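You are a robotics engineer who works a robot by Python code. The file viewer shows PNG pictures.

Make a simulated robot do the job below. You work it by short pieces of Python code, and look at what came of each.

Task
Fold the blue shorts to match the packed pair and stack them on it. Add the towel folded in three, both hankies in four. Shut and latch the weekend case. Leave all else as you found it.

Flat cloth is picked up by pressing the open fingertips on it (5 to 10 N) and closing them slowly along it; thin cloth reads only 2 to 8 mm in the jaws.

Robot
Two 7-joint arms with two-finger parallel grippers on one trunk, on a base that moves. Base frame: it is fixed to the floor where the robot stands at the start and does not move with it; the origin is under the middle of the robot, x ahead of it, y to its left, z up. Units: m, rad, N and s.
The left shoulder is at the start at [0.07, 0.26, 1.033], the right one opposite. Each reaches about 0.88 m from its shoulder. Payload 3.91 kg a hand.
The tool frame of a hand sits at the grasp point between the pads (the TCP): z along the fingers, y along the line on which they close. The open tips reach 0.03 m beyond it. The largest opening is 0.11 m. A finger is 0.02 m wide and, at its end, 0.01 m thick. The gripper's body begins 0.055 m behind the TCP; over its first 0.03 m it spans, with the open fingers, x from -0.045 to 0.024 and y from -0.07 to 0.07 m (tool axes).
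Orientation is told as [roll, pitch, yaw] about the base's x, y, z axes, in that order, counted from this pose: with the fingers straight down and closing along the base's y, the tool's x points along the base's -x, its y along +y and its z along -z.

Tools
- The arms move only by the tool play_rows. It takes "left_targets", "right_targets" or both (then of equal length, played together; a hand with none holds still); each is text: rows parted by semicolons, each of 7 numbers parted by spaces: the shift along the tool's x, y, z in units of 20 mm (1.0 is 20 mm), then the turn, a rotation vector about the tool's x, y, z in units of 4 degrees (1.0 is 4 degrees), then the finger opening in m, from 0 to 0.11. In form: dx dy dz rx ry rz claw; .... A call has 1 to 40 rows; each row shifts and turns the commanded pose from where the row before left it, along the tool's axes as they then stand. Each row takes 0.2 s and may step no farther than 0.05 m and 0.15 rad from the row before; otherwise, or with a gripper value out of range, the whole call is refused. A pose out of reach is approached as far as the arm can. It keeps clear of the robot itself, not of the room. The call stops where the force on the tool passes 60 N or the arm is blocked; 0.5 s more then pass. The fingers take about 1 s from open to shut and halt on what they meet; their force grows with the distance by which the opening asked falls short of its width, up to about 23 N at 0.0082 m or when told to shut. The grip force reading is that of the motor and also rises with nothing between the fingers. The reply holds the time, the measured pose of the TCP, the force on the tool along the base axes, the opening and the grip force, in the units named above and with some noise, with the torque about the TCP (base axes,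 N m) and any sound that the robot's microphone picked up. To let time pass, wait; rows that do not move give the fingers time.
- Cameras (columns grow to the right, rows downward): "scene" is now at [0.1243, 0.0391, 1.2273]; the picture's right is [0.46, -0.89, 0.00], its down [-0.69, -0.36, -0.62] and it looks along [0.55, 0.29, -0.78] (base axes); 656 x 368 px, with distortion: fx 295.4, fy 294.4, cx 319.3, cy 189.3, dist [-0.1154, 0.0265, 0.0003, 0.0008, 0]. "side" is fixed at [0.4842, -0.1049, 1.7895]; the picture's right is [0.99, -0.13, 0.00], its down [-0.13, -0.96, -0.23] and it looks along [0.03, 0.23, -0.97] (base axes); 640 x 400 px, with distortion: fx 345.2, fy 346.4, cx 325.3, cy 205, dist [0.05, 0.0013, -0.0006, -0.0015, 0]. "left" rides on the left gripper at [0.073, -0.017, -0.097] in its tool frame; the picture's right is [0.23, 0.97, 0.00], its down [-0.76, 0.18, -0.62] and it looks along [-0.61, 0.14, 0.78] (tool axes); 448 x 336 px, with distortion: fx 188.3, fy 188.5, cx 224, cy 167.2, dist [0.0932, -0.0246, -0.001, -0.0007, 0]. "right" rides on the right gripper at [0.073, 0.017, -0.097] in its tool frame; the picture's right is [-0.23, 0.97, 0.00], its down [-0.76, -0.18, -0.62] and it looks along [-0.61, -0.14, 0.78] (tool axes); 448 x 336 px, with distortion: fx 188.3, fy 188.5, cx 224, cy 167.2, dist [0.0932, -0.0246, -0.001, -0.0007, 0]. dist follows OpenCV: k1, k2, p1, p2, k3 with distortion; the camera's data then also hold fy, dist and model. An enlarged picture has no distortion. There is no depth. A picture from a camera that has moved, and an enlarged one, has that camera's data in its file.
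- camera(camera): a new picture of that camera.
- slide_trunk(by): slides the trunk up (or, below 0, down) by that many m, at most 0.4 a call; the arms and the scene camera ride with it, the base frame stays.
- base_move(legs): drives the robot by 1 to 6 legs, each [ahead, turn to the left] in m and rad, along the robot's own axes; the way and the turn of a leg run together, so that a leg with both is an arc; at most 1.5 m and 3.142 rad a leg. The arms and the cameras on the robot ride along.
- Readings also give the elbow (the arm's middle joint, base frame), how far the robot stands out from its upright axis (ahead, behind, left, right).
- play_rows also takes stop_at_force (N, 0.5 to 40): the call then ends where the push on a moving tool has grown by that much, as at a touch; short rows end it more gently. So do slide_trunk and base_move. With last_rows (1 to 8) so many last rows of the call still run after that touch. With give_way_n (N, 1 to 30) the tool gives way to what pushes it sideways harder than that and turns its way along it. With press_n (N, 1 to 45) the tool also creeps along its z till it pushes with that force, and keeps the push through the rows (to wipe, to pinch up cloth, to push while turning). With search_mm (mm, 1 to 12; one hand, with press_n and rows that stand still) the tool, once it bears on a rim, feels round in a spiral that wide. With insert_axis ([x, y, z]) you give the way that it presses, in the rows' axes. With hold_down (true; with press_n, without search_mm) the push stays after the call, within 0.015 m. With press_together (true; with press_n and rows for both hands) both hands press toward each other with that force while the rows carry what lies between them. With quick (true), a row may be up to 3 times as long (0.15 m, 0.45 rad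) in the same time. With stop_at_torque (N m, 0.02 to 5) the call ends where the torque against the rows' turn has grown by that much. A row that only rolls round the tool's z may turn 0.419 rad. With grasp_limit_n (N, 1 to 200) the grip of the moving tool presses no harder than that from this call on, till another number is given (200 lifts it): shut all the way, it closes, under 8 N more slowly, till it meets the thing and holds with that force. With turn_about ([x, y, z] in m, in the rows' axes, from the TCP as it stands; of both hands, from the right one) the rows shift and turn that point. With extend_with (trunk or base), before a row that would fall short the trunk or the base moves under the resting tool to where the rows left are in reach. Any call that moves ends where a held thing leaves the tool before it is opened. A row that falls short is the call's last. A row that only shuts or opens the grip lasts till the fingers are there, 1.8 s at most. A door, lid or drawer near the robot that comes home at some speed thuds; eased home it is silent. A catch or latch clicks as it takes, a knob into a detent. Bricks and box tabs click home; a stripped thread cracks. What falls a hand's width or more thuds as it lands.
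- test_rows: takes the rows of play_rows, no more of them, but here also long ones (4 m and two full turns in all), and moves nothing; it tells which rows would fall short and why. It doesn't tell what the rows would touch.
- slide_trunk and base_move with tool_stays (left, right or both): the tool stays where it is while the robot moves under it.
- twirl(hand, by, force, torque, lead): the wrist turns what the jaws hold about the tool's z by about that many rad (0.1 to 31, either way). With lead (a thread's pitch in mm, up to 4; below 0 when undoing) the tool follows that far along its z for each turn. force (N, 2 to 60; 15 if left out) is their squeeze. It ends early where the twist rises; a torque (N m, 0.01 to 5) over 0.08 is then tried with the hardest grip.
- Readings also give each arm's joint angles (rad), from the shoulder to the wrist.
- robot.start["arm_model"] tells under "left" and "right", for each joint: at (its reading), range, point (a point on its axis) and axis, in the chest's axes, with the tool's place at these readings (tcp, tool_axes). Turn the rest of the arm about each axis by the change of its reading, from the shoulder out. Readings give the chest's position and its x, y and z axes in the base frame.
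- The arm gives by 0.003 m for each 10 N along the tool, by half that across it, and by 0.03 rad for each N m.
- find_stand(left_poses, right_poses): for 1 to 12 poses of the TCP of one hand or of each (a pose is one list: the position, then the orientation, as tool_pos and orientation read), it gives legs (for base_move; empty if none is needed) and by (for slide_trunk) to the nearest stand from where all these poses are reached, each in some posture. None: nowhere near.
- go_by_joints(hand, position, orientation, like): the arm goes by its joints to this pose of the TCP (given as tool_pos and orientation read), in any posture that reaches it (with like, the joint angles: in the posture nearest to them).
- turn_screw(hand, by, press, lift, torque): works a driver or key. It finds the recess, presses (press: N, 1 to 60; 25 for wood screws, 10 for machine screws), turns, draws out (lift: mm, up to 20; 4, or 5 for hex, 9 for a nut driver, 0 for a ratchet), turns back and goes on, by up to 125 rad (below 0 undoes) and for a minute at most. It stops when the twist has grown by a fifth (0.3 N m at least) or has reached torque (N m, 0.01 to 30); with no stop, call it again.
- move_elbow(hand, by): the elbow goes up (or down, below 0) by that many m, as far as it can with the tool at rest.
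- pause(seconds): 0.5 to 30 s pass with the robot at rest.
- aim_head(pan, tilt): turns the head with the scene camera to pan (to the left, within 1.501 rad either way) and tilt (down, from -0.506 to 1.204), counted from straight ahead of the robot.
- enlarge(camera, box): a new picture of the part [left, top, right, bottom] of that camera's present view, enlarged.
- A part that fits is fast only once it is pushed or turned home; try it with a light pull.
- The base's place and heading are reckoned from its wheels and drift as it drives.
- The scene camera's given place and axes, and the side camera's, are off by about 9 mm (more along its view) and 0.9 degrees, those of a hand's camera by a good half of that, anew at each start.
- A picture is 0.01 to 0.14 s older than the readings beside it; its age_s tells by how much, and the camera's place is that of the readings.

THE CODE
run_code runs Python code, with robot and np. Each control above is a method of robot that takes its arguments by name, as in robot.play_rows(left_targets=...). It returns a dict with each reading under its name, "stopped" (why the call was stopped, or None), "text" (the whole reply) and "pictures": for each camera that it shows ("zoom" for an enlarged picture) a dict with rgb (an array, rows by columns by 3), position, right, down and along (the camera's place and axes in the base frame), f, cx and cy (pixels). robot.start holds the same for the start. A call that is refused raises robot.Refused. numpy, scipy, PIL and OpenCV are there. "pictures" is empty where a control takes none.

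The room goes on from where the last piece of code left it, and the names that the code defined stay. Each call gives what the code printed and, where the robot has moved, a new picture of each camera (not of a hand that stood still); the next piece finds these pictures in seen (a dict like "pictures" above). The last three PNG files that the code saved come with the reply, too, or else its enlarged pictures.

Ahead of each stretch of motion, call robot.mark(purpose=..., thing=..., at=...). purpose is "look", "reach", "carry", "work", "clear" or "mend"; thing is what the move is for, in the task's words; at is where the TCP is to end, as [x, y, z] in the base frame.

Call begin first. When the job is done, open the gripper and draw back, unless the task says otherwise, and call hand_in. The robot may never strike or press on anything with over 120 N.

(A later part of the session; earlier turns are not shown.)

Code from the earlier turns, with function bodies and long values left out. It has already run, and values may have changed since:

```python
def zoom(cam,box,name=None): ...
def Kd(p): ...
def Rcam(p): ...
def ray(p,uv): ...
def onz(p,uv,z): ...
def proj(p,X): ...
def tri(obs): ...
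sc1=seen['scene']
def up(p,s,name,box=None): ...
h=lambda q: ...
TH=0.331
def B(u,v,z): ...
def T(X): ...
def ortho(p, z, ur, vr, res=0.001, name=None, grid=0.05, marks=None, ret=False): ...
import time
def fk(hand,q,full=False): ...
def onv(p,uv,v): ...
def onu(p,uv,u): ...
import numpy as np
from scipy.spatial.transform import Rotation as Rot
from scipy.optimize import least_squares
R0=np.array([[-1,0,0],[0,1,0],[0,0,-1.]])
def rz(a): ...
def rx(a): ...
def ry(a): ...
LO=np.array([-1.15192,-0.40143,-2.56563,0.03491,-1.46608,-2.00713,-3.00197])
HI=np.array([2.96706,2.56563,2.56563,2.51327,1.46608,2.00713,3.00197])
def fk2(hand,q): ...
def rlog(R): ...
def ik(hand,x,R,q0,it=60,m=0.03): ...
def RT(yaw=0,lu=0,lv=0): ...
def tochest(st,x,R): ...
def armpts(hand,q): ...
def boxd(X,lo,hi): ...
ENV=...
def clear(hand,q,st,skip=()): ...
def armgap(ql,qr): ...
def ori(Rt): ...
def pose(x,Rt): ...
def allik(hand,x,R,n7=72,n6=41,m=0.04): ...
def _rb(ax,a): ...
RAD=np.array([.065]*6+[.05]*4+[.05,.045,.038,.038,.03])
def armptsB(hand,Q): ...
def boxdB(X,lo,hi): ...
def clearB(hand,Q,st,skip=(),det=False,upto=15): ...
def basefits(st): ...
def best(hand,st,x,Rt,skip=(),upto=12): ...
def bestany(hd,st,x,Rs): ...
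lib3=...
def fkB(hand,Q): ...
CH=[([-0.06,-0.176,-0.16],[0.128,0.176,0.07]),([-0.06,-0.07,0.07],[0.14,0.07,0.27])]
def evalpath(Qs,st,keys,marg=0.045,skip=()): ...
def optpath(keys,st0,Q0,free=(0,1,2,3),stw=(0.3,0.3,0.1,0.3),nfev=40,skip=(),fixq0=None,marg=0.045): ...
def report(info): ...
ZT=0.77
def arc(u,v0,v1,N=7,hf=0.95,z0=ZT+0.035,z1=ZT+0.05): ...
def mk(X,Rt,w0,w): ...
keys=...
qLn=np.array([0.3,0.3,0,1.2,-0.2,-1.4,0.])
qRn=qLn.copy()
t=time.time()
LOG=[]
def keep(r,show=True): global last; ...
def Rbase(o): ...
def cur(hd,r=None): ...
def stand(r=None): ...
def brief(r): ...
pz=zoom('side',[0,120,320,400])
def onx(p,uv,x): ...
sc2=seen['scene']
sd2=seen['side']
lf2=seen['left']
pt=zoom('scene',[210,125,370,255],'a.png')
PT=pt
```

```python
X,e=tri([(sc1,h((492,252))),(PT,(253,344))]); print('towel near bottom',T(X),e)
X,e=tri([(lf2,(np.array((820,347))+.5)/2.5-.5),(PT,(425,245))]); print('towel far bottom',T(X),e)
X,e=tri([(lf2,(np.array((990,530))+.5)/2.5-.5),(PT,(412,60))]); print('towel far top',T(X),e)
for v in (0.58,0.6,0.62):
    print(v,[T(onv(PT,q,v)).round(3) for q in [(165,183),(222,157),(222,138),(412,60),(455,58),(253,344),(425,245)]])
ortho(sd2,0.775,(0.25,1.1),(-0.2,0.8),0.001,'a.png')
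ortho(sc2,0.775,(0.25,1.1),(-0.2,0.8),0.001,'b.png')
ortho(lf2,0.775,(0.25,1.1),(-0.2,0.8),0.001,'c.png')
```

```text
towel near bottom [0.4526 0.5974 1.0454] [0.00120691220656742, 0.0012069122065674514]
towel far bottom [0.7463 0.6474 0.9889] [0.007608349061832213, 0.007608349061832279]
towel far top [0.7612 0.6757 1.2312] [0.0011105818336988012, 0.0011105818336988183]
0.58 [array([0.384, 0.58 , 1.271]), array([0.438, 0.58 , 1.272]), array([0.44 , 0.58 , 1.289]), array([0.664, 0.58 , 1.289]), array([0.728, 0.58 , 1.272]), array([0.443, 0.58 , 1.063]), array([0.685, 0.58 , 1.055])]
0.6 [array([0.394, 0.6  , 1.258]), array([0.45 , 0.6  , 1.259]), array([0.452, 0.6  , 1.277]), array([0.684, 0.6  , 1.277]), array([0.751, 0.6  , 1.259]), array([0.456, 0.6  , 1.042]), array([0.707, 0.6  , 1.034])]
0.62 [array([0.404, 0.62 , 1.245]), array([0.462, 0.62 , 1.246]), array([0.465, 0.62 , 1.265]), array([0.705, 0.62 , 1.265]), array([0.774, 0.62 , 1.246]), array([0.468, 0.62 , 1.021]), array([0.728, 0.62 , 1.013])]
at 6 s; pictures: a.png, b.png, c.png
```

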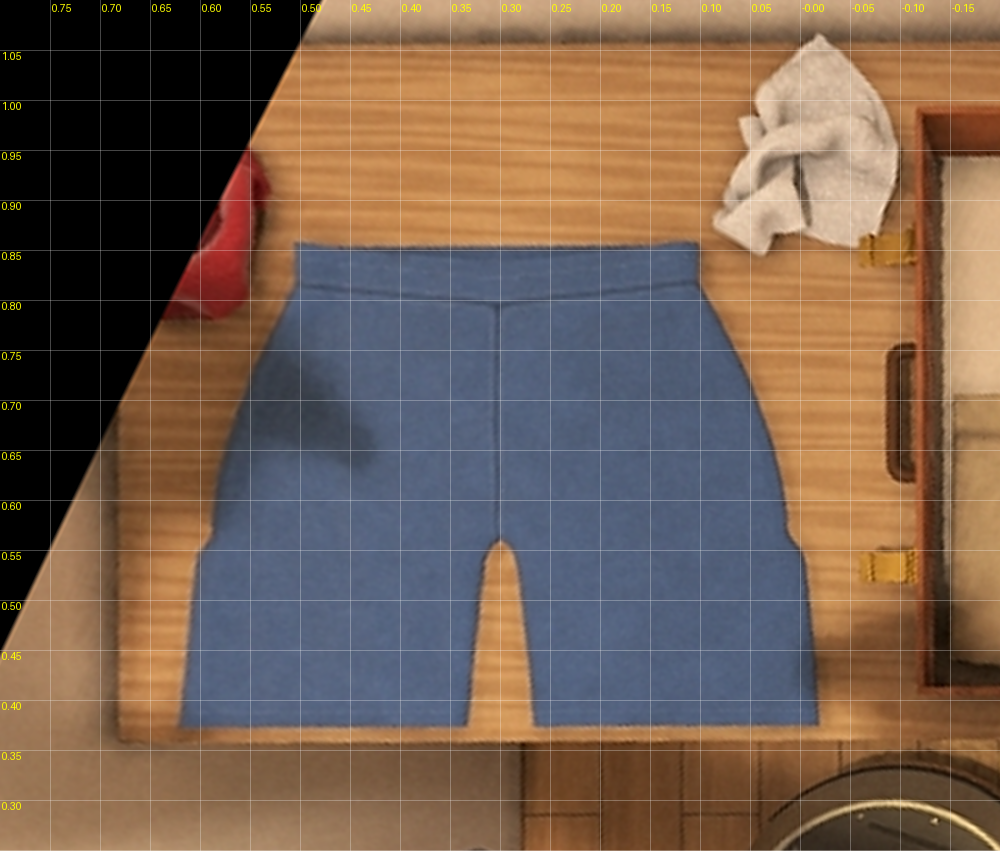

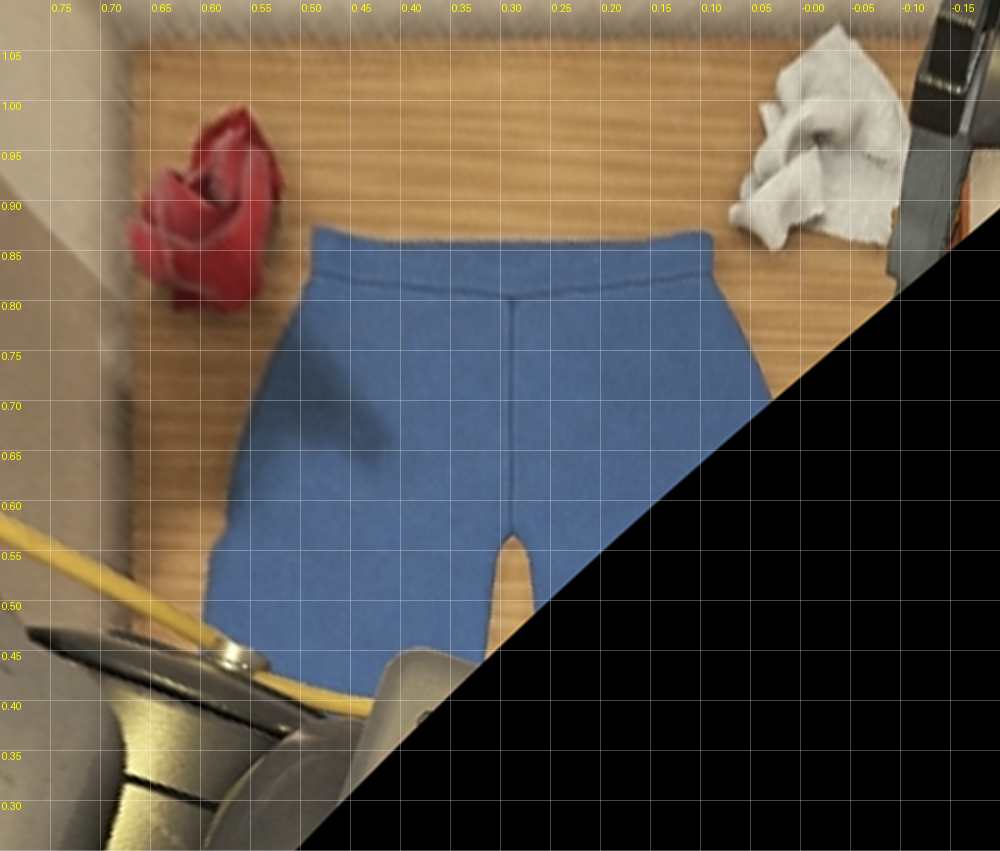

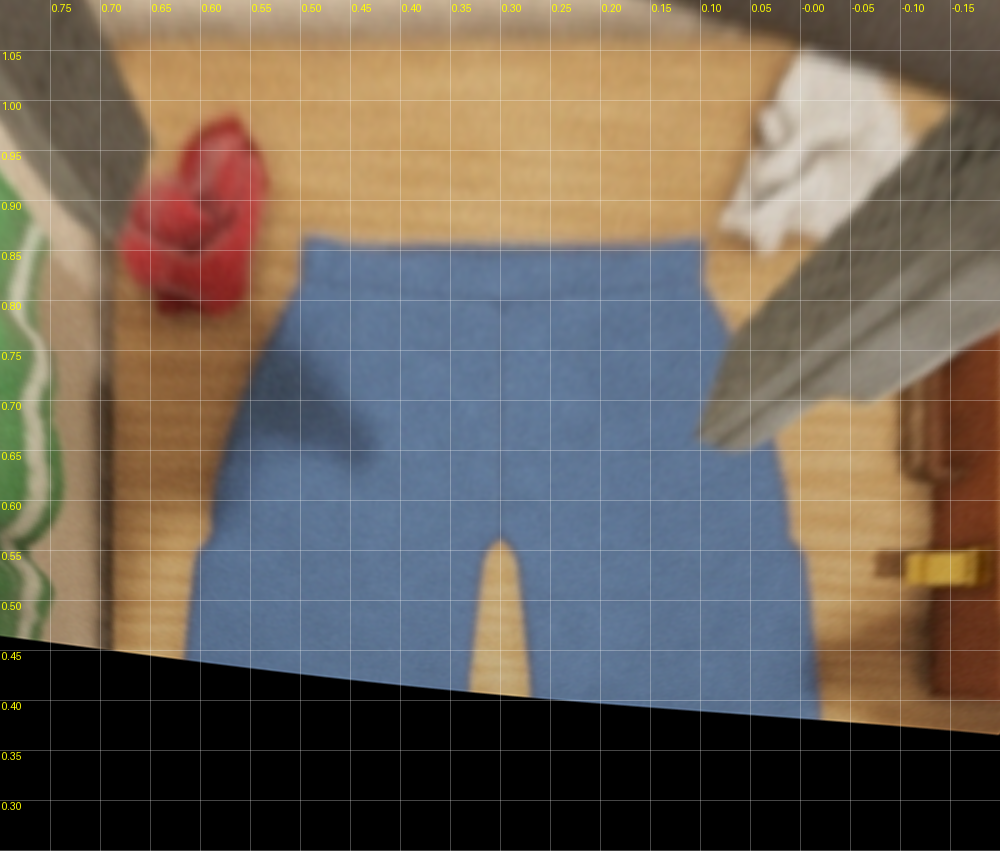

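```python
CH=[([-0.06,-0.176,-0.195],[0.128,0.176,0.07]),([-0.06,-0.07,0.07],[0.14,0.07,0.27]),([-0.22,-0.11,-1.2],[-0.06,0.11,0.0])]
ENV['towel']=([0.45,0.595,1.01],[0.76,0.7,1.28]); ENV['rail']=([0.385,0.6,1.225],[0.81,0.7,1.275])
src=lib3.replace("np.minimum(*[boxdB(L[:,3:],*b)-RAD[3:] for b in CH])","np.min([boxdB(L[:,3:],*b)-RAD[3:] for b in CH],axis=0)").replace("30*max(st[0]-0.30,0)","100*max(colu(st)-0.315,0)")
src='\n'.join(l for l in src.split('\n') if not l.startswith('CH='))
def colu(st): return max(st[0]+np.cos(st[2])*x-np.sin(st[2])*y for x in (-0.055,-0.22) for y in (-0.115,0.115))
exec(src)
def clearB(hand,Q,st,skip=(),det=False,upto=15):
    L=armptsB(hand,Q)[:,:upto]; rad=RAD[:upto]; X=L@rz(st[2]).T+[st[0],st[1],st[3]]
    out={k:(boxdB(X,*b)-rad).min(1) for k,b in ENV.items() if k not in skip}
    out['self']=np.min([(boxdB(L[:,3:],*b)-rad[3:]).min(1) for b in CH],axis=0)
    return out if det else np.min(list(out.values()),axis=0)
keys={'left':mk(arc(0.425,0.592,0.012,hf=0.85),RT(np.pi/2),(30,3,1),(0.5,0.5,0.5)),'right':mk(arc(0.82,0.485,0.118),RT(np.pi/2),(30,3,1),(0.5,0.5,0.5))}
Q0={'left':np.array([0.36,0.03,-0.74,1.7,0.1,-1.7,0.95]),'right':np.array([0.4,0.06,0.2,1.5,-0.2,-1.7,-0.35])}
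for s0 in [(0.24,0.0,1.0,1.38),(0.24,0.1,0.7,1.38)]:
    c,st,info=optpath(keys,s0,Q0,nfev=80,marg=0.035)
    print(c,st,colu(st)); report(info)
```

```text
2.6890081966120705 [ 0.234  -0.0193  1.1494  1.2922] 0.3164373273699265
l 0 [0.424 0.591 0.805] e0.002 lean [ 3. 14.] yaw  67 lim0.10 towel 0.015 [ 0.63 -0.31 -0.31  0.88  0.79 -1.29 -0.36] gap0.232
l 1 [0.425 0.553 0.931] e0.000 lean [16. 19.] yaw  66 lim0.12 towel 0.038 [ 0.64 -0.1  -0.76  1.45  1.35 -1.74 -0.52] gap0.153
l 2 [0.425 0.447 1.023] e0.000 lean [39. 20.] yaw  51 lim0.12 self 0.057 [ 0.59  0.06 -0.97  2.08  1.35 -1.86 -0.28] gap0.226
l 3 [0.425 0.302 1.059] e0.001 lean [49.  1.] yaw  40 lim0.10 self 0.051 [ 0.58  0.05 -1.25  2.41  1.35 -1.89  0.04] gap0.242
l 4 [0.426 0.158 1.028] e0.002 lean [ 40. -16.] yaw  27 lim0.08 self 0.011 [ 0.66 -0.06 -1.69  2.44  1.35 -1.92  0.24] gap0.188
l 5 [0.424 0.051 0.941] e0.001 lean [ 37. -25.] yaw  76 lim0.15 self -0.007 [ 0.11 -0.11 -1.62  2.23  1.31 -1.71  0.5 ] gap0.140
l 6 [0.425 0.012 0.82 ] e0.001 lean [39. -2.] yaw  51 lim0.40 self 0.019 [ 0.01  0.   -1.81  1.88  0.95 -1.11  0.66] gap0.122
r 0 [0.819 0.484 0.806] e0.001 lean [-1.  9.] yaw 100 lim0.11 towel 0.104 [ 0.97  0.01  0.36  0.4   0.51 -1.17 -1.32] gap0.232
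r 1 [0.82  0.46  0.895] e0.000 lean [27.  3.] yaw 104 lim0.30 towel 0.093 [ 0.81  0.07 -0.48  0.91  1.17 -1.5  -1.51] gap0.153
r 2 [0.82  0.393 0.961] e0.000 lean [15. 23.] yaw  97 lim0.12 self 0.112 [ 0.6   0.31 -0.36  1.59  1.34 -1.86 -1.62] gap0.226
r 3 [0.82  0.301 0.987] e0.000 lean [17. 35.] yaw  97 lim0.12 self 0.113 [ 0.34  0.38 -0.14  2.03  1.35 -1.89 -1.73] gap0.242
r 4 [0.82  0.21  0.966] e0.000 lean [20. 35.] yaw  97 lim0.12 case 0.077 [ 0.1   0.38  0.04  2.23  1.35 -1.89 -1.84] gap0.188
r 5 [0.82  0.143 0.905] e0.000 lean [16. 25.] yaw  98 lim0.12 case 0.045 [-0.06  0.35  0.15  2.18  1.35 -1.89 -1.92] gap0.140
r 6 [0.82  0.118 0.82 ] e0.000 lean [12. 12.] yaw  97 lim0.12 case 0.041 [-0.06  0.29  0.14  1.93  1.35 -1.8  -1.96] gap0.122
2.1196091802247263 [ 0.2243 -0.025   1.2423  1.2812] 0.31538640042471217
l 0 [0.424 0.591 0.805] e0.001 lean [ 1. 15.] yaw  84 lim0.18 towel 0.015 [ 0.76 -0.22 -0.57  0.77 -0.17 -1.35  0.98] gap0.253
l 1 [0.425 0.553 0.931] e0.000 lean [13. 28.] yaw  88 lim0.30 towel 0.034 [ 0.61 -0.1  -0.68  1.5  -0.05 -1.6   1.08] gap0.261
l 2 [0.425 0.447 1.023] e0.000 lean [24. 31.] yaw  92 lim0.16 self 0.039 [ 0.58 -0.07 -0.88  1.97  0.16 -1.85  1.25] gap0.171
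l 3 [0.425 0.302 1.059] e0.000 lean [41. 26.] yaw  92 lim0.12 self 0.042 [ 0.6  -0.03 -1.23  2.32  0.39 -1.89  1.54] gap0.091
l 4 [0.425 0.158 1.028] e0.001 lean [40.  4.] yaw 119 lim0.11 self 0.011 [ 0.6  -0.12 -1.61  2.38  0.66 -1.89  1.98] gap0.059
l 5 [0.425 0.051 0.941] e0.000 lean [ 67. -16.] yaw 128 lim0.31 self 0.031 [ 0.32  0.12 -1.92  2.21  0.63 -0.88  1.93] gap0.046
l 6 [0.425 0.012 0.82 ] e0.000 lean [50. -8.] yaw 122 lim0.48 self 0.034 [ 0.18  0.08 -1.88  1.9   0.51 -0.95  2.09] gap0.038
r 0 [0.82  0.484 0.805] e0.001 lean [1. 7.] yaw  72 lim0.12 towel 0.097 [ 0.95  0.34 -0.17  0.4  -0.86 -1.07  0.64] gap0.253
r 1 [0.82  0.46  0.895] e0.000 lean [ 8. 14.] yaw  63 lim0.14 towel 0.095 [ 0.76  0.25  0.33  1.04 -1.33 -1.56  1.06] gap0.261
r 2 [0.82  0.393 0.961] e0.000 lean [28. 21.] yaw  54 lim0.12 self 0.077 [ 0.57  0.06  0.57  1.71 -1.35 -1.84  0.91] gap0.171
r 3 [0.82  0.302 0.987] e0.000 lean [37. 22.] yaw  46 lim0.12 self 0.043 [ 0.47 -0.08  0.8   2.1  -1.35 -1.89  0.7 ] gap0.091
r 4 [0.82  0.21  0.966] e0.000 lean [43. 12.] yaw  46 lim0.12 self 0.035 [ 0.28 -0.05  0.84  2.28 -1.35 -1.89  0.58] gap0.059
r 5 [0.82  0.143 0.905] e0.000 lean [24.  8.] yaw  30 lim0.12 self 0.030 [ 0.58 -0.22  1.54  2.22 -1.35 -1.89  0.33] gap0.046
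r 6 [0.82  0.118 0.82 ] e0.000 lean [20. -4.] yaw  53 lim0.12 self 0.037 [ 0.2  -0.06  1.11  1.95 -1.35 -1.89  0.45] gap0.038
at 6 s; pictures: none, as the robot has not moved
```

```python
def sub(keys,idx): return {h_:tuple(a[idx] for a in v) for h_,v in keys.items()}
keys={'left':mk(arc(0.415,0.594,0.010,hf=0.85),RT(np.pi/2),(30,3,1),(0.7,0.7,0.5)),'right':mk(arc(0.82,0.485,0.118),RT(np.pi/2),(30,3,1),(0.7,0.7,0.5))}
c,stA,infoA=optpath(sub(keys,[0,1,2,3]),(0.24,0.05,1.0,1.38),Q0,nfev=80,marg=0.035,stw=(0.3,0.3,0.1,2)); print(c,stA,colu(stA)); report(infoA)
Q1={'left':np.array([0.36,0.03,-0.5,1.7,0.1,-1.7,1.5]),'right':np.array([0.5,0.06,0.2,1.2,-0.2,-1.4,-1.0])}
c,stB,infoB=optpath(sub(keys,[3,4,5,6]),(0.13,0.0,0.5,1.38),Q1,nfev=80,marg=0.035,stw=(0.3,0.3,0.1,2)); print(c,stB,colu(stB)); report(infoB)
```

```text
0.64666728819847 [0.2445 0.1094 1.0327 1.4113] 0.31507764819811246
l 0 [0.414 0.593 0.805] e0.001 lean [ 1. 13.] yaw  81 lim0.46 towel 0.014 [ 0.35  0.06 -0.69  1.2  -0.25 -1.32  1.29] gap0.261
l 1 [0.415 0.555 0.932] e0.000 lean [ 4. 20.] yaw  74 lim0.30 towel 0.032 [ 0.29  0.11 -0.73  1.73 -0.25 -1.7   1.21] gap0.241
l 2 [0.415 0.448 1.025] e0.000 lean [17. 13.] yaw  88 lim0.12 self 0.034 [ 0.15  0.06 -0.81  2.16  0.01 -1.89  1.36] gap0.205
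l 3 [0.415 0.302 1.06 ] e0.000 lean [27.  2.] yaw  84 lim0.12 self 0.029 [ 0.09  0.05 -1.14  2.36  0.03 -1.89  1.59] gap0.162
r 0 [0.82  0.485 0.805] e0.000 lean [0. 1.] yaw  91 lim0.12 towel 0.081 [ 0.74  0.02  0.14  0.41  0.15 -1.12 -0.81] gap0.261
r 1 [0.82  0.46  0.895] e0.000 lean [ 0. -0.] yaw  90 lim0.40 self 0.064 [ 0.54  0.04  0.03  1.07  0.31 -1.61 -0.9 ] gap0.241
r 2 [0.82  0.393 0.961] e0.000 lean [2. 2.] yaw  90 lim0.12 self 0.067 [ 0.37  0.13  0.01  1.55  0.36 -1.89 -0.93] gap0.205
r 3 [0.82  0.302 0.987] e0.000 lean [11.  7.] yaw  89 lim0.12 self 0.079 [ 0.12  0.21  0.09  1.94  0.37 -1.89 -0.96] gap0.162
0.38154283292880997 [ 0.2566 -0.0963  0.8549  1.4129] 0.30724379603165874
l 0 [0.415 0.302 1.061] e0.000 lean [25. 37.] yaw  99 lim0.12 self 0.035 [ 0.02  0.03 -0.32  2.36 -1.11 -1.89  2.33] gap0.139
l 1 [0.415 0.156 1.03 ] e0.000 lean [28. 20.] yaw 100 lim0.12 self 0.032 [-0.12  0.04 -0.65  2.39 -1.01 -1.87  2.5 ] gap0.146
l 2 [0.415 0.049 0.942] e0.000 lean [21.  4.] yaw  93 lim0.25 self 0.034 [-0.11  0.06 -0.88  2.11 -1.13 -1.7   2.75] gap0.123
l 3 [0.415 0.01  0.82 ] e0.000 lean [ 8. -8.] yaw  91 lim0.17 self 0.033 [ 0.08  0.07 -1.09  1.62 -1.   -1.33  2.83] gap0.124
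r 0 [0.82  0.301 0.987] e0.000 lean [4. 8.] yaw 102 lim0.12 self 0.067 [ 0.86 -0.28  0.04  0.77  1.15 -1.35 -1.91] gap0.139
r 1 [0.82  0.21  0.966] e0.000 lean [-3. 12.] yaw 100 lim0.12 self 0.058 [ 0.64 -0.06 -0.18  1.14  1.35 -1.79 -2.03] gap0.146
r 2 [0.82  0.143 0.905] e0.000 lean [-3.  9.] yaw  98 lim0.12 self 0.041 [ 0.5  -0.06 -0.04  1.19  1.35 -1.67 -2.13] gap0.123
r 3 [0.82  0.118 0.82 ] e0.000 lean [-2. -1.] yaw 100 lim0.23 self 0.035 [ 0.55 -0.17  0.29  0.87  1.08 -1.24 -2.1 ] gap0.124
at 6 s; pictures: none, as the robot has not moved
```

```python
def roof(u,v0,v1,N=9,hf=0.88,z0=ZT+0.035,z1=ZT+0.05,pw=1.55):
    s=np.linspace(-1,1,N); c=(v0+v1)/2; r=(v0-v1)/2
    return np.c_[np.full(N,u),c-r*s,z0+(z1-z0)*(s+1)/2+hf*abs(r)*(1-np.abs(s)**pw)]
keys={'left':mk(roof(0.425,0.594,0.010,hf=0.83),RT(np.pi/2),(30,3,1),(0.7,0.7,0.5)),'right':mk(roof(0.81,0.488,0.114),RT(np.pi/2),(30,3,1),(0.7,0.7,0.5))}
for s0 in [(0.24,0.03,1.05,1.41),(0.24,0.1,0.9,1.41)]:
    c,st,info=optpath(keys,s0,Q0,nfev=80,marg=0.03,stw=(0.3,0.3,0.1,6))
    print(c,st,colu(st)); report(info)
```

```text
1.8054647074151733 [0.2484 0.0944 1.0025 1.4114] 0.31573098999875693
l 0 [0.422 0.594 0.804] e0.003 lean [ 1. -5.] yaw 104 lim0.37 towel -0.015 [ 0.48 -0.03 -0.25  0.89 -0.77 -1.34  1.8 ] gap0.249
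l 1 [0.425 0.521 0.894] e0.000 lean [10. 12.] yaw  90 lim0.29 self 0.029 [ 0.24  0.01 -0.39  1.6  -1.18 -1.53  2.15] gap0.213
l 2 [0.425 0.448 0.968] e0.000 lean [21. 21.] yaw  90 lim0.34 self 0.029 [ 0.09  0.02 -0.53  2.02 -1.11 -1.67  2.26] gap0.190
l 3 [0.425 0.375 1.025] e0.000 lean [29. 21.] yaw  92 lim0.25 self 0.029 [ 0.02  0.02 -0.72  2.25 -0.96 -1.76  2.33] gap0.184
l 4 [0.425 0.302 1.055] e0.001 lean [35. 11.] yaw 109 lim0.14 self 0.020 [-0.1  -0.01 -0.8   2.37 -0.78 -1.72  2.39] gap0.159
l 5 [0.425 0.229 1.028] e0.000 lean [ 45. -14.] yaw  94 lim0.20 self 0.027 [-0.03  0.11 -0.87  2.32 -1.18 -1.25  2.72] gap0.172
l 6 [0.425 0.156 0.976] e0.000 lean [ 31. -10.] yaw  96 lim0.21 self 0.028 [ 0.03  0.04 -1.21  2.1  -0.93 -1.47  2.79] gap0.115
l 7 [0.425 0.083 0.905] e0.000 lean [ 25. -21.] yaw 100 lim0.29 self 0.026 [ 0.07  0.04 -1.44  1.83 -0.56 -1.21  2.71] gap0.082
l 8 [0.425 0.01  0.82 ] e0.000 lean [ 34. -31.] yaw 111 lim0.41 self 0.020 [-0.01  0.01 -1.61  1.45 -0.1  -0.71  2.51] gap0.083
r 0 [0.81  0.487 0.806] e0.001 lean [0. 7.] yaw  89 lim0.12 self 0.081 [ 0.74 -0.02  0.16  0.4   0.1  -1.04 -0.76] gap0.249
r 1 [0.81  0.441 0.866] e0.000 lean [ 2. -3.] yaw  89 lim0.37 self 0.058 [ 0.59 -0.03 -0.04  0.89  0.61 -1.49 -1.11] gap0.213
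r 2 [0.81  0.394 0.917] e0.000 lean [0. 0.] yaw  90 lim0.22 self 0.062 [ 0.46  0.09 -0.17  1.28  0.81 -1.78 -1.25] gap0.190
r 3 [0.81  0.348 0.956] e0.000 lean [3. 6.] yaw  92 lim0.12 self 0.072 [ 0.31  0.19 -0.16  1.64  0.82 -1.89 -1.28] gap0.184
r 4 [0.81  0.301 0.977] e0.000 lean [ 7. 11.] yaw  93 lim0.12 self 0.079 [ 0.17  0.22 -0.07  1.88  0.77 -1.89 -1.3 ] gap0.159
r 5 [0.81  0.254 0.96 ] e0.000 lean [6. 9.] yaw  93 lim0.12 self 0.080 [ 0.07  0.22  0.03  1.92  0.75 -1.89 -1.37] gap0.172
r 6 [0.81  0.207 0.925] e0.000 lean [2. 5.] yaw  93 lim0.12 self 0.078 [ 0.01  0.2   0.13  1.86  0.76 -1.89 -1.46] gap0.115
r 7 [0.81  0.161 0.877] e0.000 lean [0. 1.] yaw  91 lim0.20 self 0.071 [-0.04  0.15  0.23  1.76  0.77 -1.8  -1.56] gap0.082
r 8 [0.81  0.114 0.82 ] e0.000 lean [ 0. -5.] yaw  89 lim0.37 self 0.063 [-0.06  0.1   0.32  1.59  0.77 -1.64 -1.64] gap0.083
1.1954775925423944 [0.2469 0.0748 1.0194 1.3967] 0.3160530768670711
l 0 [0.424 0.593 0.805] e0.001 lean [ 1. 14.] yaw  83 lim0.41 towel 0.009 [ 0.36  0.01 -0.59  1.16  0.03 -1.34  0.96] gap0.242
l 1 [0.425 0.521 0.894] e0.000 lean [-0. 11.] yaw  87 lim0.27 self 0.029 [ 0.29  0.03 -0.71  1.59  0.18 -1.74  1.02] gap0.237
l 2 [0.425 0.448 0.968] e0.000 lean [10.  8.] yaw  85 lim0.12 self 0.029 [ 0.2   0.04 -0.78  1.96  0.24 -1.89  1.04] gap0.190
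l 3 [0.425 0.375 1.025] e0.000 lean [22.  6.] yaw  81 lim0.12 self 0.030 [ 0.12  0.04 -0.87  2.23  0.25 -1.89  1.09] gap0.175
l 4 [0.425 0.302 1.055] e0.000 lean [28.  0.] yaw  75 lim0.12 self 0.029 [ 0.11  0.05 -1.06  2.36  0.28 -1.89  1.17] gap0.158
l 5 [0.425 0.229 1.028] e0.000 lean [26. -6.] yaw  70 lim0.17 self 0.024 [ 0.05  0.02 -1.21  2.3   0.25 -1.84  1.22] gap0.132
l 6 [0.425 0.156 0.976] e0.000 lean [ 26. -13.] yaw  74 lim0.36 self 0.024 [-0.1   0.03 -1.29  2.15  0.31 -1.6   1.22] gap0.107
l 7 [0.425 0.083 0.905] e0.000 lean [ 28. -15.] yaw  70 lim0.44 self 0.026 [-0.15  0.04 -1.41  1.9   0.28 -1.3   1.27] gap0.076
l 8 [0.425 0.01  0.82 ] e0.000 lean [ 33. -20.] yaw  66 lim0.41 self 0.018 [-0.19  0.01 -1.48  1.53  0.17 -0.86  1.37] gap0.091
r 0 [0.81  0.487 0.806] e0.001 lean [0. 7.] yaw  86 lim0.12 self 0.088 [ 0.76  0.01  0.07  0.4  -0.06 -1.06 -0.5 ] gap0.242
r 1 [0.81  0.441 0.866] e0.000 lean [-0.  2.] yaw  89 lim0.44 self 0.068 [ 0.56  0.04  0.09  0.99 -0.22 -1.53 -0.41] gap0.237
r 2 [0.81  0.395 0.917] e0.000 lean [2. 0.] yaw  88 lim0.22 self 0.055 [ 0.44  0.04  0.16  1.36 -0.26 -1.78 -0.42] gap0.190
r 3 [0.81  0.348 0.956] e0.000 lean [6. 3.] yaw  86 lim0.12 self 0.047 [ 0.32  0.04  0.2   1.66 -0.26 -1.89 -0.45] gap0.175
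r 4 [0.81  0.301 0.977] e0.000 lean [12.  6.] yaw  84 lim0.12 self 0.048 [ 0.2   0.05  0.24  1.9  -0.24 -1.89 -0.49] gap0.158
r 5 [0.81  0.254 0.96 ] e0.000 lean [12.  3.] yaw  83 lim0.12 self 0.054 [ 0.11  0.07  0.28  1.95 -0.23 -1.89 -0.51] gap0.132
r 6 [0.81  0.208 0.925] e0.000 lean [ 9. -3.] yaw  83 lim0.12 self 0.060 [ 0.04  0.09  0.33  1.9  -0.24 -1.89 -0.53] gap0.107
r 7 [0.81  0.161 0.877] e0.000 lean [ 6. -9.] yaw  83 lim0.17 self 0.065 [-0.02  0.11  0.38  1.8  -0.25 -1.84 -0.55] gap0.076
r 8 [0.81  0.114 0.82 ] e0.000 lean [  3. -11.] yaw  83 lim0.30 self 0.071 [-0.08  0.13  0.43  1.65 -0.29 -1.71 -0.56] gap0.091
at 6 s; pictures: none, as the robot has not moved
```

```python
def drive(st,legs):
    u,v,a,z=st
    for d,t in legs:
        if abs(t)<1e-6: u+=d*np.cos(a); v+=d*np.sin(a)
        else: u+=d/t*(np.sin(a+t)-np.sin(a)); v-=d/t*(np.cos(a+t)-np.cos(a))
        a+=t
    return np.array([u,v,a,z])
stA=np.array([0.245,0.09,1.0,1.38])
c,_,infoA=optpath(sub(keys,[0,1,2,3,4]),stA,Q0,free=(),nfev=60,marg=0.03); print(c); report(infoA)
for leg in [(-0.08,-0.1),(-0.12,-0.2),(-0.12,-0.4),(-0.08,-0.3)]:
    sb=drive(stA,[leg])
    c,_,infoB=optpath(sub(keys,[4,5,6,7,8]),sb,{h_:infoA[h_]['Q'][-1] for h_ in ('left','right')},free=(),nfev=60,marg=0.03); print(leg,c,sb); report(infoB)
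```

```text
0.6569849893343611
l 0 [0.424 0.593 0.805] e0.001 lean [ 1. 14.] yaw  84 lim0.42 towel 0.009 [ 0.32  0.02 -0.61  1.28  0.13 -1.42  0.92] gap0.241
l 1 [0.425 0.521 0.894] e0.000 lean [1. 9.] yaw  90 lim0.20 self 0.029 [ 0.27  0.04 -0.71  1.68  0.26 -1.8   1.01] gap0.219
l 2 [0.425 0.448 0.968] e0.000 lean [14.  8.] yaw  90 lim0.12 self 0.032 [ 0.17  0.05 -0.78  2.05  0.26 -1.89  1.14] gap0.188
l 3 [0.425 0.375 1.025] e0.000 lean [25.  6.] yaw  88 lim0.12 self 0.036 [ 0.14  0.08 -0.94  2.3   0.25 -1.89  1.32] gap0.171
l 4 [0.425 0.302 1.054] e0.001 lean [31. -0.] yaw  88 lim0.10 self 0.030 [ 0.13  0.05 -1.11  2.41  0.24 -1.89  1.47] gap0.145
r 0 [0.81  0.488 0.805] e0.000 lean [0. 1.] yaw  90 lim0.14 towel 0.072 [ 0.78 -0.    0.02  0.43  0.02 -1.2  -0.61] gap0.241
r 1 [0.81  0.441 0.866] e0.000 lean [-1. -1.] yaw  90 lim0.37 self 0.064 [ 0.56  0.02  0.04  1.05  0.02 -1.64 -0.64] gap0.219
r 2 [0.81  0.395 0.917] e0.000 lean [0. 1.] yaw  90 lim0.16 self 0.054 [ 0.43  0.04  0.09  1.43  0.02 -1.85 -0.69] gap0.188
r 3 [0.81  0.348 0.956] e0.000 lean [6. 7.] yaw  90 lim0.12 self 0.048 [ 0.29  0.05  0.15  1.76  0.01 -1.89 -0.74] gap0.171
r 4 [0.81  0.301 0.977] e0.000 lean [12. 10.] yaw  88 lim0.12 self 0.050 [ 0.18  0.06  0.21  1.98  0.01 -1.89 -0.79] gap0.145
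(-0.08, -0.1) 0.40186364877818875 [0.1985 0.025  0.9    1.38  ]
l 0 [0.425 0.302 1.055] e0.000 lean [30.  7.] yaw  91 lim0.12 self 0.048 [ 0.34  0.14 -1.12  2.32  0.41 -1.89  1.52] gap0.136
l 1 [0.425 0.229 1.028] e0.000 lean [26.  1.] yaw  91 lim0.12 self 0.030 [ 0.29  0.06 -1.24  2.27  0.35 -1.89  1.66] gap0.097
l 2 [0.425 0.156 0.976] e0.000 lean [26. -2.] yaw  90 lim0.30 self 0.027 [ 0.23  0.05 -1.4   2.13  0.23 -1.71  1.88] gap0.067
l 3 [0.425 0.083 0.905] e0.000 lean [28. -9.] yaw  91 lim0.45 self 0.027 [ 0.13  0.04 -1.46  1.92  0.07 -1.4   2.08] gap0.062
l 4 [0.425 0.01  0.82 ] e0.000 lean [ 34. -22.] yaw  95 lim0.42 self 0.023 [ 0.06  0.02 -1.51  1.59 -0.02 -0.91  2.2 ] gap0.084
r 0 [0.81  0.301 0.977] e0.000 lean [4. 5.] yaw  90 lim0.12 self 0.057 [ 0.52 -0.    0.2   1.48 -0.26 -1.89 -0.62] gap0.136
r 1 [0.81  0.254 0.96 ] e0.000 lean [5. 5.] yaw  90 lim0.12 self 0.049 [ 0.42  0.01  0.27  1.59 -0.28 -1.89 -0.67] gap0.097
r 2 [0.81  0.208 0.925] e0.000 lean [2. 2.] yaw  90 lim0.12 self 0.048 [ 0.35  0.02  0.36  1.59 -0.32 -1.89 -0.71] gap0.067
r 3 [0.81  0.161 0.877] e0.000 lean [ 0. -0.] yaw  90 lim0.19 self 0.050 [ 0.28  0.04  0.44  1.54 -0.37 -1.82 -0.74] gap0.062
r 4 [0.81  0.114 0.82 ] e0.000 lean [-0. -1.] yaw  89 lim0.34 self 0.058 [ 0.2   0.08  0.49  1.44 -0.4  -1.67 -0.76] gap0.084
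(-0.12, -0.2) 0.3519783455633504 [ 0.1705 -0.0038  0.8     1.38  ]
l 0 [0.425 0.302 1.055] e0.000 lean [30.  8.] yaw  90 lim0.12 self 0.072 [ 0.45  0.23 -1.15  2.3   0.62 -1.89  1.47] gap0.146
l 1 [0.425 0.229 1.028] e0.000 lean [26.  2.] yaw  91 lim0.12 self 0.050 [ 0.41  0.14 -1.28  2.25  0.58 -1.89  1.6 ] gap0.122
l 2 [0.425 0.156 0.976] e0.000 lean [19.  4.] yaw  90 lim0.12 self 0.028 [ 0.42  0.04 -1.49  2.06  0.51 -1.89  1.83] gap0.087
l 3 [0.425 0.083 0.905] e0.000 lean [26. -4.] yaw  90 lim0.45 self 0.027 [ 0.21  0.05 -1.45  1.9   0.17 -1.47  2.07] gap0.092
l 4 [0.425 0.01  0.82 ] e0.000 lean [ 32. -19.] yaw  92 lim0.43 self 0.024 [ 0.14  0.03 -1.47  1.59 -0.02 -0.97  2.27] gap0.105
r 0 [0.81  0.301 0.977] e0.000 lean [1. 1.] yaw  91 lim0.24 self 0.085 [ 0.81 -0.02 -0.21  0.95  0.74 -1.76 -1.35] gap0.146
r 1 [0.81  0.254 0.96 ] e0.000 lean [-1.  1.] yaw  90 lim0.16 self 0.083 [ 0.71  0.05 -0.22  1.09  0.77 -1.85 -1.39] gap0.122
r 2 [0.81  0.208 0.925] e0.000 lean [-1.  0.] yaw  90 lim0.18 self 0.076 [ 0.59  0.09 -0.16  1.18  0.77 -1.83 -1.44] gap0.087
r 3 [0.81  0.161 0.877] e0.000 lean [-0. -0.] yaw  90 lim0.28 self 0.067 [ 0.49  0.09 -0.04  1.19  0.74 -1.73 -1.51] gap0.092
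r 4 [0.81  0.114 0.82 ] e0.000 lean [ 0. -2.] yaw  89 lim0.44 self 0.059 [ 0.42  0.07  0.09  1.12  0.69 -1.56 -1.56] gap0.105
(-0.12, -0.4) 0.3205568525683248 [0.162  0.0045 0.6    1.38  ]
l 0 [0.426 0.302 1.054] e0.001 lean [30.  5.] yaw  90 lim0.08 self 0.094 [ 0.34  0.35 -1.02  2.43  0.53 -1.9   1.63] gap0.157
l 1 [0.425 0.229 1.028] e0.000 lean [26. -2.] yaw  91 lim0.12 self 0.067 [ 0.27  0.23 -1.09  2.37  0.45 -1.89  1.73] gap0.131
l 2 [0.425 0.156 0.976] e0.000 lean [17. -3.] yaw  92 lim0.12 self 0.038 [ 0.2   0.1  -1.16  2.17  0.32 -1.89  1.89] gap0.090
l 3 [0.425 0.083 0.905] e0.000 lean [18. -4.] yaw  90 lim0.37 self 0.028 [ 0.17  0.05 -1.32  1.93  0.17 -1.64  2.14] gap0.085
l 4 [0.425 0.01  0.82 ] e0.000 lean [ 25. -15.] yaw  90 lim0.44 self 0.025 [ 0.15  0.04 -1.41  1.63 -0.02 -1.13  2.38] gap0.124
r 0 [0.81  0.301 0.977] e0.000 lean [2. 3.] yaw  90 lim0.23 self 0.085 [ 0.94 -0.17 -0.12  0.66 -0.05 -1.55 -0.72] gap0.157
r 1 [0.81  0.254 0.96 ] e0.000 lean [-0. -0.] yaw  90 lim0.28 self 0.079 [ 0.84 -0.12 -0.09  0.82 -0.07 -1.67 -0.75] gap0.131
r 2 [0.81  0.208 0.925] e0.000 lean [-1. -0.] yaw  90 lim0.33 self 0.071 [ 0.72 -0.07 -0.06  0.93 -0.1  -1.67 -0.78] gap0.090
r 3 [0.81  0.161 0.877] e0.000 lean [-1. -1.] yaw  90 lim0.39 self 0.065 [ 0.62 -0.02 -0.02  0.97 -0.13 -1.61 -0.82] gap0.085
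r 4 [0.81  0.114 0.82 ] e0.000 lean [-0. -1.] yaw  90 lim0.44 self 0.065 [ 0.55  0.04  0.01  0.91 -0.14 -1.47 -0.85] gap0.124
(-0.08, -0.3) 0.40798163277156707 [0.1924 0.0301 0.7    1.38  ]
l 0 [0.426 0.302 1.054] e0.001 lean [30.  3.] yaw  91 lim0.07 self 0.076 [ 0.35  0.3  -1.13  2.45  0.48 -1.9   1.68] gap0.156
l 1 [0.425 0.229 1.028] e0.000 lean [26. -3.] yaw  92 lim0.12 self 0.056 [ 0.27  0.19 -1.21  2.38  0.41 -1.89  1.78] gap0.127
l 2 [0.425 0.156 0.976] e0.000 lean [17. -4.] yaw  92 lim0.12 self 0.030 [ 0.2   0.06 -1.28  2.17  0.29 -1.89  1.93] gap0.081
l 3 [0.425 0.083 0.905] e0.000 lean [21. -7.] yaw  91 lim0.44 self 0.028 [ 0.14  0.05 -1.41  1.94  0.13 -1.57  2.16] gap0.073
l 4 [0.425 0.01  0.82 ] e0.000 lean [ 27. -20.] yaw  92 lim0.43 self 0.024 [ 0.1   0.03 -1.48  1.62 -0.01 -1.05  2.34] gap0.092
r 0 [0.81  0.301 0.977] e0.000 lean [1. 1.] yaw  91 lim0.18 self 0.068 [ 0.72 -0.07 -0.2   1.11  0.36 -1.82 -1.03] gap0.156
r 1 [0.81  0.254 0.96 ] e0.000 lean [-0.  0.] yaw  90 lim0.13 self 0.064 [ 0.62 -0.01 -0.18  1.24  0.35 -1.87 -1.06] gap0.127
r 2 [0.81  0.208 0.925] e0.000 lean [-0.  0.] yaw  90 lim0.17 self 0.058 [ 0.52  0.03 -0.12  1.31  0.34 -1.84 -1.12] gap0.081
r 3 [0.81  0.161 0.877] e0.000 lean [-0. -0.] yaw  90 lim0.26 self 0.052 [ 0.42  0.05 -0.03  1.32  0.32 -1.75 -1.18] gap0.073
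r 4 [0.81  0.114 0.82 ] e0.000 lean [ 0. -2.] yaw  89 lim0.40 self 0.050 [ 0.34  0.06  0.06  1.25  0.3  -1.61 -1.23] gap0.092
at 6 s; pictures: none, as the robot has not moved
```

```python
st=stand(); qL=np.array(last['left_joint angles']); qR=np.array(last['right_joint angles'])
legA=(0.275,1.331); stA=drive(st,[legA]); print(stA,colu(stA))
def solve1(hd,st,x,Rt,q0,w=(3,3,3),marg=0.03):
    c,_,I=optpath({hd:(np.array([x],float),np.array([Rt]),np.array([w],float))},st,{hd:q0},free=(),nfev=60,marg=marg)
    return I[hd]['Q'][0],I
qL1,I=solve1('left',stA,(0.42,0.54,0.90),RT(np.pi/2,0.05,0.22),infoA['left']['Q'][1]); report(I)
qR1,I=solve1('right',stA,(0.80,0.46,0.90),RT(np.pi/2),infoA['right']['Q'][1]); report(I)
def simj(hd,qa,qb,st,n=13):
    Q=np.linspace(qa,qb,n); p,R,L=fkB(hd,Q); d=clearB(hd,Q,st,det=True)
    for i in range(n):
        k=min(d,key=lambda k:d[k][i]); print(hd[0],(rz(st[2])@p[i]+[st[0],st[1],st[3]]).round(2),R[i][:,2].round(2),k,d[k][i].round(3))
simj('left',qL,qL1,st); simj('right',qR,qR1,stA)
def simdrive(st,legs,qs,n=12):
    for j,leg in enumerate(legs):
        for f in np.linspace(0,1,n):
            s=drive(st,[(leg[0]*f,leg[1]*f)]); o=[]
            for hd,q in qs.items():
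                d=clearB(hd,np.array(q)[None],s,det=True,skip=('table',)); d.pop('self'); k=min(d,key=lambda k:d[k][0]); o+=[hd[0],(rz(s[2])@fk2(hd,q)[0]+[s[0],s[1],s[3]]).round(2),k,d[k][0].round(3)]
            print(s.round(2),'col%.3f'%colu(s),*o)
        st=s
simdrive(st,[legA],{'left':qL1,'right':qR})
```

```text
[0.2413 0.0839 1.     1.3822] 0.3083107879771968
l 0 [0.42 0.54 0.9 ] e0.000 lean [ 3. 13.] yaw  90 lim0.27 self 0.030 [ 0.26  0.03 -0.58  1.68 -0.07 -1.74  1.21] 
r 0 [0.8  0.46 0.9 ] e0.000 lean [-0.  0.] yaw  90 lim0.32 self 0.065 [ 0.59  0.01  0.    1.09  0.04 -1.68 -0.62] 
l [0.51 0.38 1.37] [ 0. -0. -1.] wallL 0.159
l [0.55 0.4  1.32] [ 0.17 -0.05 -0.98] wallL 0.113
l [0.59 0.4  1.26] [ 0.33 -0.09 -0.94] wallL 0.079
l [0.62 0.4  1.21] [ 0.47 -0.1  -0.88] wallL 0.059
l [0.65 0.39 1.15] [ 0.59 -0.09 -0.81] wallL 0.054
l [0.67 0.36 1.1 ] [ 0.67 -0.04 -0.74] rail 0.028
l [0.68 0.33 1.04] [ 0.71  0.02 -0.71] rail 0.033
l [0.68 0.28 0.99] [ 0.71  0.08 -0.7 ] rail 0.069
l [0.66 0.23 0.95] [ 0.67  0.14 -0.73] rail 0.133
l [0.64 0.17 0.91] [ 0.6   0.17 -0.78] self 0.143
l [0.6  0.09 0.89] [ 0.5   0.17 -0.85] self 0.104
l [0.55 0.01 0.89] [ 0.37  0.14 -0.92] self 0.063
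l [ 0.49 -0.07  0.9 ] [ 0.21  0.08 -0.97] self 0.02
r [0.36 0.38 1.37] [ 0. -0. -1.] self 0.062
r [0.3  0.42 1.39] [-0.05  0.32 -0.95] self 0.08
r [0.25 0.46 1.43] [-0.1   0.62 -0.78] self 0.086
r [0.23 0.51 1.49] [-0.1   0.85 -0.52] self 0.094
r [0.26 0.56 1.54] [ 0.01  0.97 -0.22] wallL 0.101
r [0.32 0.62 1.58] [0.22 0.98 0.02] wallL 0.059
r [0.42 0.68 1.59] [0.48 0.86 0.15] wallL 0.022
r [0.53 0.72 1.54] [0.73 0.67 0.12] wallL -0.002
r [0.65 0.74 1.45] [ 0.9   0.43 -0.07] wallL -0.016
r [0.74 0.72 1.32] [ 0.91  0.21 -0.36] wallL -0.02
r [0.8  0.67 1.17] [ 0.74  0.04 -0.67] rail -0.059
r [0.82 0.58 1.02] [ 0.41 -0.03 -0.91] towel 0.011
r [0.8  0.46 0.9 ] [ 0.  0. -1.] self 0.055
[ 0.    0.   -0.33  1.38] col-0.014 l [ 0.49 -0.07  0.9 ] case 0.087 r [ 0.31 -0.05  1.37] wallR 0.213
[ 0.02 -0.01 -0.21  1.38] col-0.005 l [ 0.51 -0.01  0.9 ] case 0.11 r [ 0.34 -0.02  1.37] wallR 0.23
[ 0.05 -0.01 -0.09  1.38] col0.004 l [0.54 0.04 0.9 ] case 0.142 r [0.36 0.02 1.37] wallR 0.23
[ 0.07 -0.01  0.03  1.38] col0.023 l [0.55 0.1  0.9 ] case 0.179 r [0.38 0.05 1.37] wallR 0.236
[ 0.1  -0.01  0.15  1.38] col0.062 l [0.56 0.16 0.9 ] case 0.221 r [0.4  0.09 1.37] wallR 0.25
[ 0.12 -0.    0.27  1.38] col0.101 l [0.56 0.22 0.9 ] case 0.267 r [0.41 0.13 1.37] lid 0.259
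[0.15 0.   0.39 1.38] col0.140 l [0.55 0.28 0.9 ] towel 0.262 r [0.41 0.18 1.37] lid 0.262
[0.17 0.02 0.52 1.38] col0.178 l [0.54 0.34 0.9 ] towel 0.209 r [0.41 0.22 1.37] lid 0.28
[0.19 0.03 0.64 1.38] col0.214 l [0.52 0.39 0.9 ] towel 0.159 r [0.41 0.26 1.37] towel 0.311
[0.21 0.05 0.76 1.38] col0.249 l [0.49 0.45 0.9 ] towel 0.112 r [0.4  0.3  1.37] rail 0.28
[0.23 0.06 0.88 1.38] col0.280 l [0.46 0.49 0.9 ] towel 0.075 r [0.38 0.34 1.37] rail 0.252
[0.24 0.08 1.   1.38] col0.308 l [0.42 0.54 0.9 ] towel 0.031 r [0.36 0.38 1.37] rail 0.229
at 6 s; pictures: none, as the robot has not moved
```

```python
qL1,I=solve1('left',stA,(0.425,0.52,0.95),RT(np.pi/2,0.15,0.25),infoA['left']['Q'][1],w=(1,1,1)); report(I)
qR1,I=solve1('right',stA,(0.66,0.40,0.96),RT(np.pi/2,0.1,0.15),infoA['right']['Q'][1],w=(1,1,1)); report(I)
simj('left',qL,qL1,st); simj('right',qR,qR1,st)
simdrive(st,[legA],{'left':qL1,'right':qR1},7)
print(armgap(qL1,qR),armgap(qL,qR1),min(armgap(qL+(qL1-qL)*f,qR1) for f in np.linspace(0,1,20)),min(armgap(qL,qR+(qR1-qR)*f) for f in np.linspace(0,1,20)))
```

```text
l 0 [0.425 0.52  0.95 ] e0.000 lean [ 9. 14.] yaw  89 lim0.20 self 0.030 [ 0.23  0.03 -0.6   1.87 -0.05 -1.81  1.22] 
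r 0 [0.66 0.4  0.96] e0.000 lean [ 6. 10.] yaw  89 lim0.12 self 0.030 [ 0.21  0.01 -0.25  1.89  0.04 -1.89 -0.36] 
l [0.51 0.38 1.37] [ 0. -0. -1.] wallL 0.159
l [0.54 0.4  1.32] [ 0.16 -0.05 -0.99] wallL 0.113
l [0.58 0.4  1.26] [ 0.31 -0.09 -0.95] wallL 0.079
l [0.61 0.39 1.2 ] [ 0.46 -0.11 -0.88] wallL 0.059
l [0.63 0.37 1.15] [ 0.58 -0.11 -0.81] wallL 0.054
l [0.65 0.34 1.1 ] [ 0.67 -0.08 -0.74] rail 0.029
l [0.66 0.3  1.05] [ 0.72 -0.03 -0.69] rail 0.034
l [0.66 0.25 1.01] [ 0.74  0.03 -0.67] rail 0.071
l [0.64 0.2  0.97] [ 0.72  0.09 -0.69] rail 0.135
l [0.62 0.14 0.95] [ 0.66  0.12 -0.74] self 0.143
l [0.58 0.07 0.93] [ 0.56  0.12 -0.82] self 0.104
l [ 0.53 -0.    0.93] [ 0.44  0.08 -0.9 ] self 0.063
l [ 0.47 -0.07  0.95] [ 0.29  0.01 -0.96] self 0.02
r [ 0.31 -0.05  1.37] [ 0. -0. -1.] self 0.062
r [0.33 0.01 1.36] [-0.07  0.28 -0.96] self 0.073
r [0.34 0.07 1.37] [-0.15  0.55 -0.82] self 0.089
r [0.36 0.1  1.41] [-0.19  0.79 -0.59] self 0.101
r [0.39 0.12 1.45] [-0.13  0.94 -0.31] self 0.11
r [0.44 0.1  1.48] [ 0.03  1.   -0.06] self 0.113
r [0.5  0.05 1.49] [0.28 0.95 0.11] lid 0.095
r [ 0.56 -0.02  1.46] [0.56 0.82 0.13] lid 0.089
r [ 0.6  -0.11  1.4 ] [0.78 0.63 0.  ] self 0.085
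r [ 0.61 -0.19  1.3 ] [ 0.88  0.41 -0.25] self 0.065
r [ 0.58 -0.26  1.18] [ 0.81  0.22 -0.55] self 0.044
r [ 0.51 -0.31  1.06] [ 0.57  0.07 -0.82] self 0.025
r [ 0.41 -0.33  0.96] [ 0.21  0.   -0.98] self 0.02
[ 0.    0.   -0.33  1.38] col-0.014 l [ 0.47 -0.07  0.95] case 0.138 r [ 0.41 -0.33  0.96] lid 0.081
[ 0.04 -0.01 -0.11  1.38] col0.003 l [0.52 0.02 0.95] case 0.172 r [ 0.51 -0.24  0.96] case 0.136
[ 0.09 -0.01  0.11  1.38] col0.049 l [0.54 0.12 0.95] case 0.226 r [ 0.6  -0.13  0.96] case 0.125
[0.14 0.   0.33 1.38] col0.121 l [0.55 0.23 0.95] towel 0.298 r [ 0.66 -0.01  0.96] case 0.092
[0.18 0.02 0.56 1.38] col0.191 l [0.53 0.34 0.95] towel 0.208 r [0.69 0.13 0.96] case 0.095
[0.21 0.05 0.78 1.38] col0.254 l [0.49 0.43 0.95] towel 0.122 r [0.69 0.26 0.96] case 0.136
[0.24 0.08 1.   1.38] col0.308 l [0.42 0.52 0.95] towel 0.048 r [0.66 0.4  0.96] towel 0.161
0.17012888873648693 0.39 0.11669683356977675 0.14080801964472617
at 6 s; pictures: none, as the robot has not moved
```

```python
qR1,I=solve1('right',stA,(0.62,0.41,0.96),RT(np.pi/2,0.1,0.2),qR1,w=(1,1,1)); report(I)
def goq(hd,q,show=True):
    s=stand(); p,R,_,_=fk2(hd,q); x=rz(s[2])@p+[s[0],s[1],s[3]]; Rt=rz(s[2])@R; P=pose(x,Rt)
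    return keep(robot.go_by_joints(hand=hd,position=P[:3],orientation=P[3:],like=[float(a) for a in q]),show)
def mark(purpose,thing,x): robot.mark(purpose=purpose,thing=thing,at=[float(a) for a in B(*x)])
mark('reach','blue shorts',(0.47,-0.07,0.95))
r=goq('left',qL1)
mark('reach','blue shorts',(0.41,-0.29,0.96))
r=goq('right',qR1)
```

```text
r 0 [0.62 0.41 0.96] e0.000 lean [ 6. 11.] yaw  89 lim0.13 self 0.030 [ 0.21  0.02 -0.4   1.91  0.12 -1.88 -0.29] 
t 11.3 stopped: None stand [ 0.    -0.    -0.331  1.382]
  l [ 0.467  -0.0747  0.9502] lean [16. -5.] yaw13 open 0.1101 grip 0.1 F [-0.1  0.1  0.3] q [ 0.23  0.04 -0.61  1.88 -0.04 -1.81  1.22] self 0.021
  r [ 0.3129 -0.0488  1.3723] lean [0. 0.] yaw-19 open 0.1101 grip 0.1 F [ 0.2 -0.2 -0.3] q [ 2.4  -0.08 -1.52  1.91 -1.2   0.76 -2.55] self 0.062
Traceback (most recent call last):
  File "code25", line 10, in <module>
    r=goq('right',qR1)
  File "code25", line 5, in goq
    return keep(robot.go_by_joints(hand=hd,position=P[:3],orientation=P[3:],like=[float(a) for a in q]),show)
                ~~~~~~~~~~~~~~~~~~^^^^^^^^^^^^^^^^^^^^^^^^^^^^^^^^^^^^^^^^^^^^^^^^^^^^^^^^^^^^^^^^^^^^^
Refused: it found no way there; nothing moved
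at 11 s; pictures: scene, left, side
```

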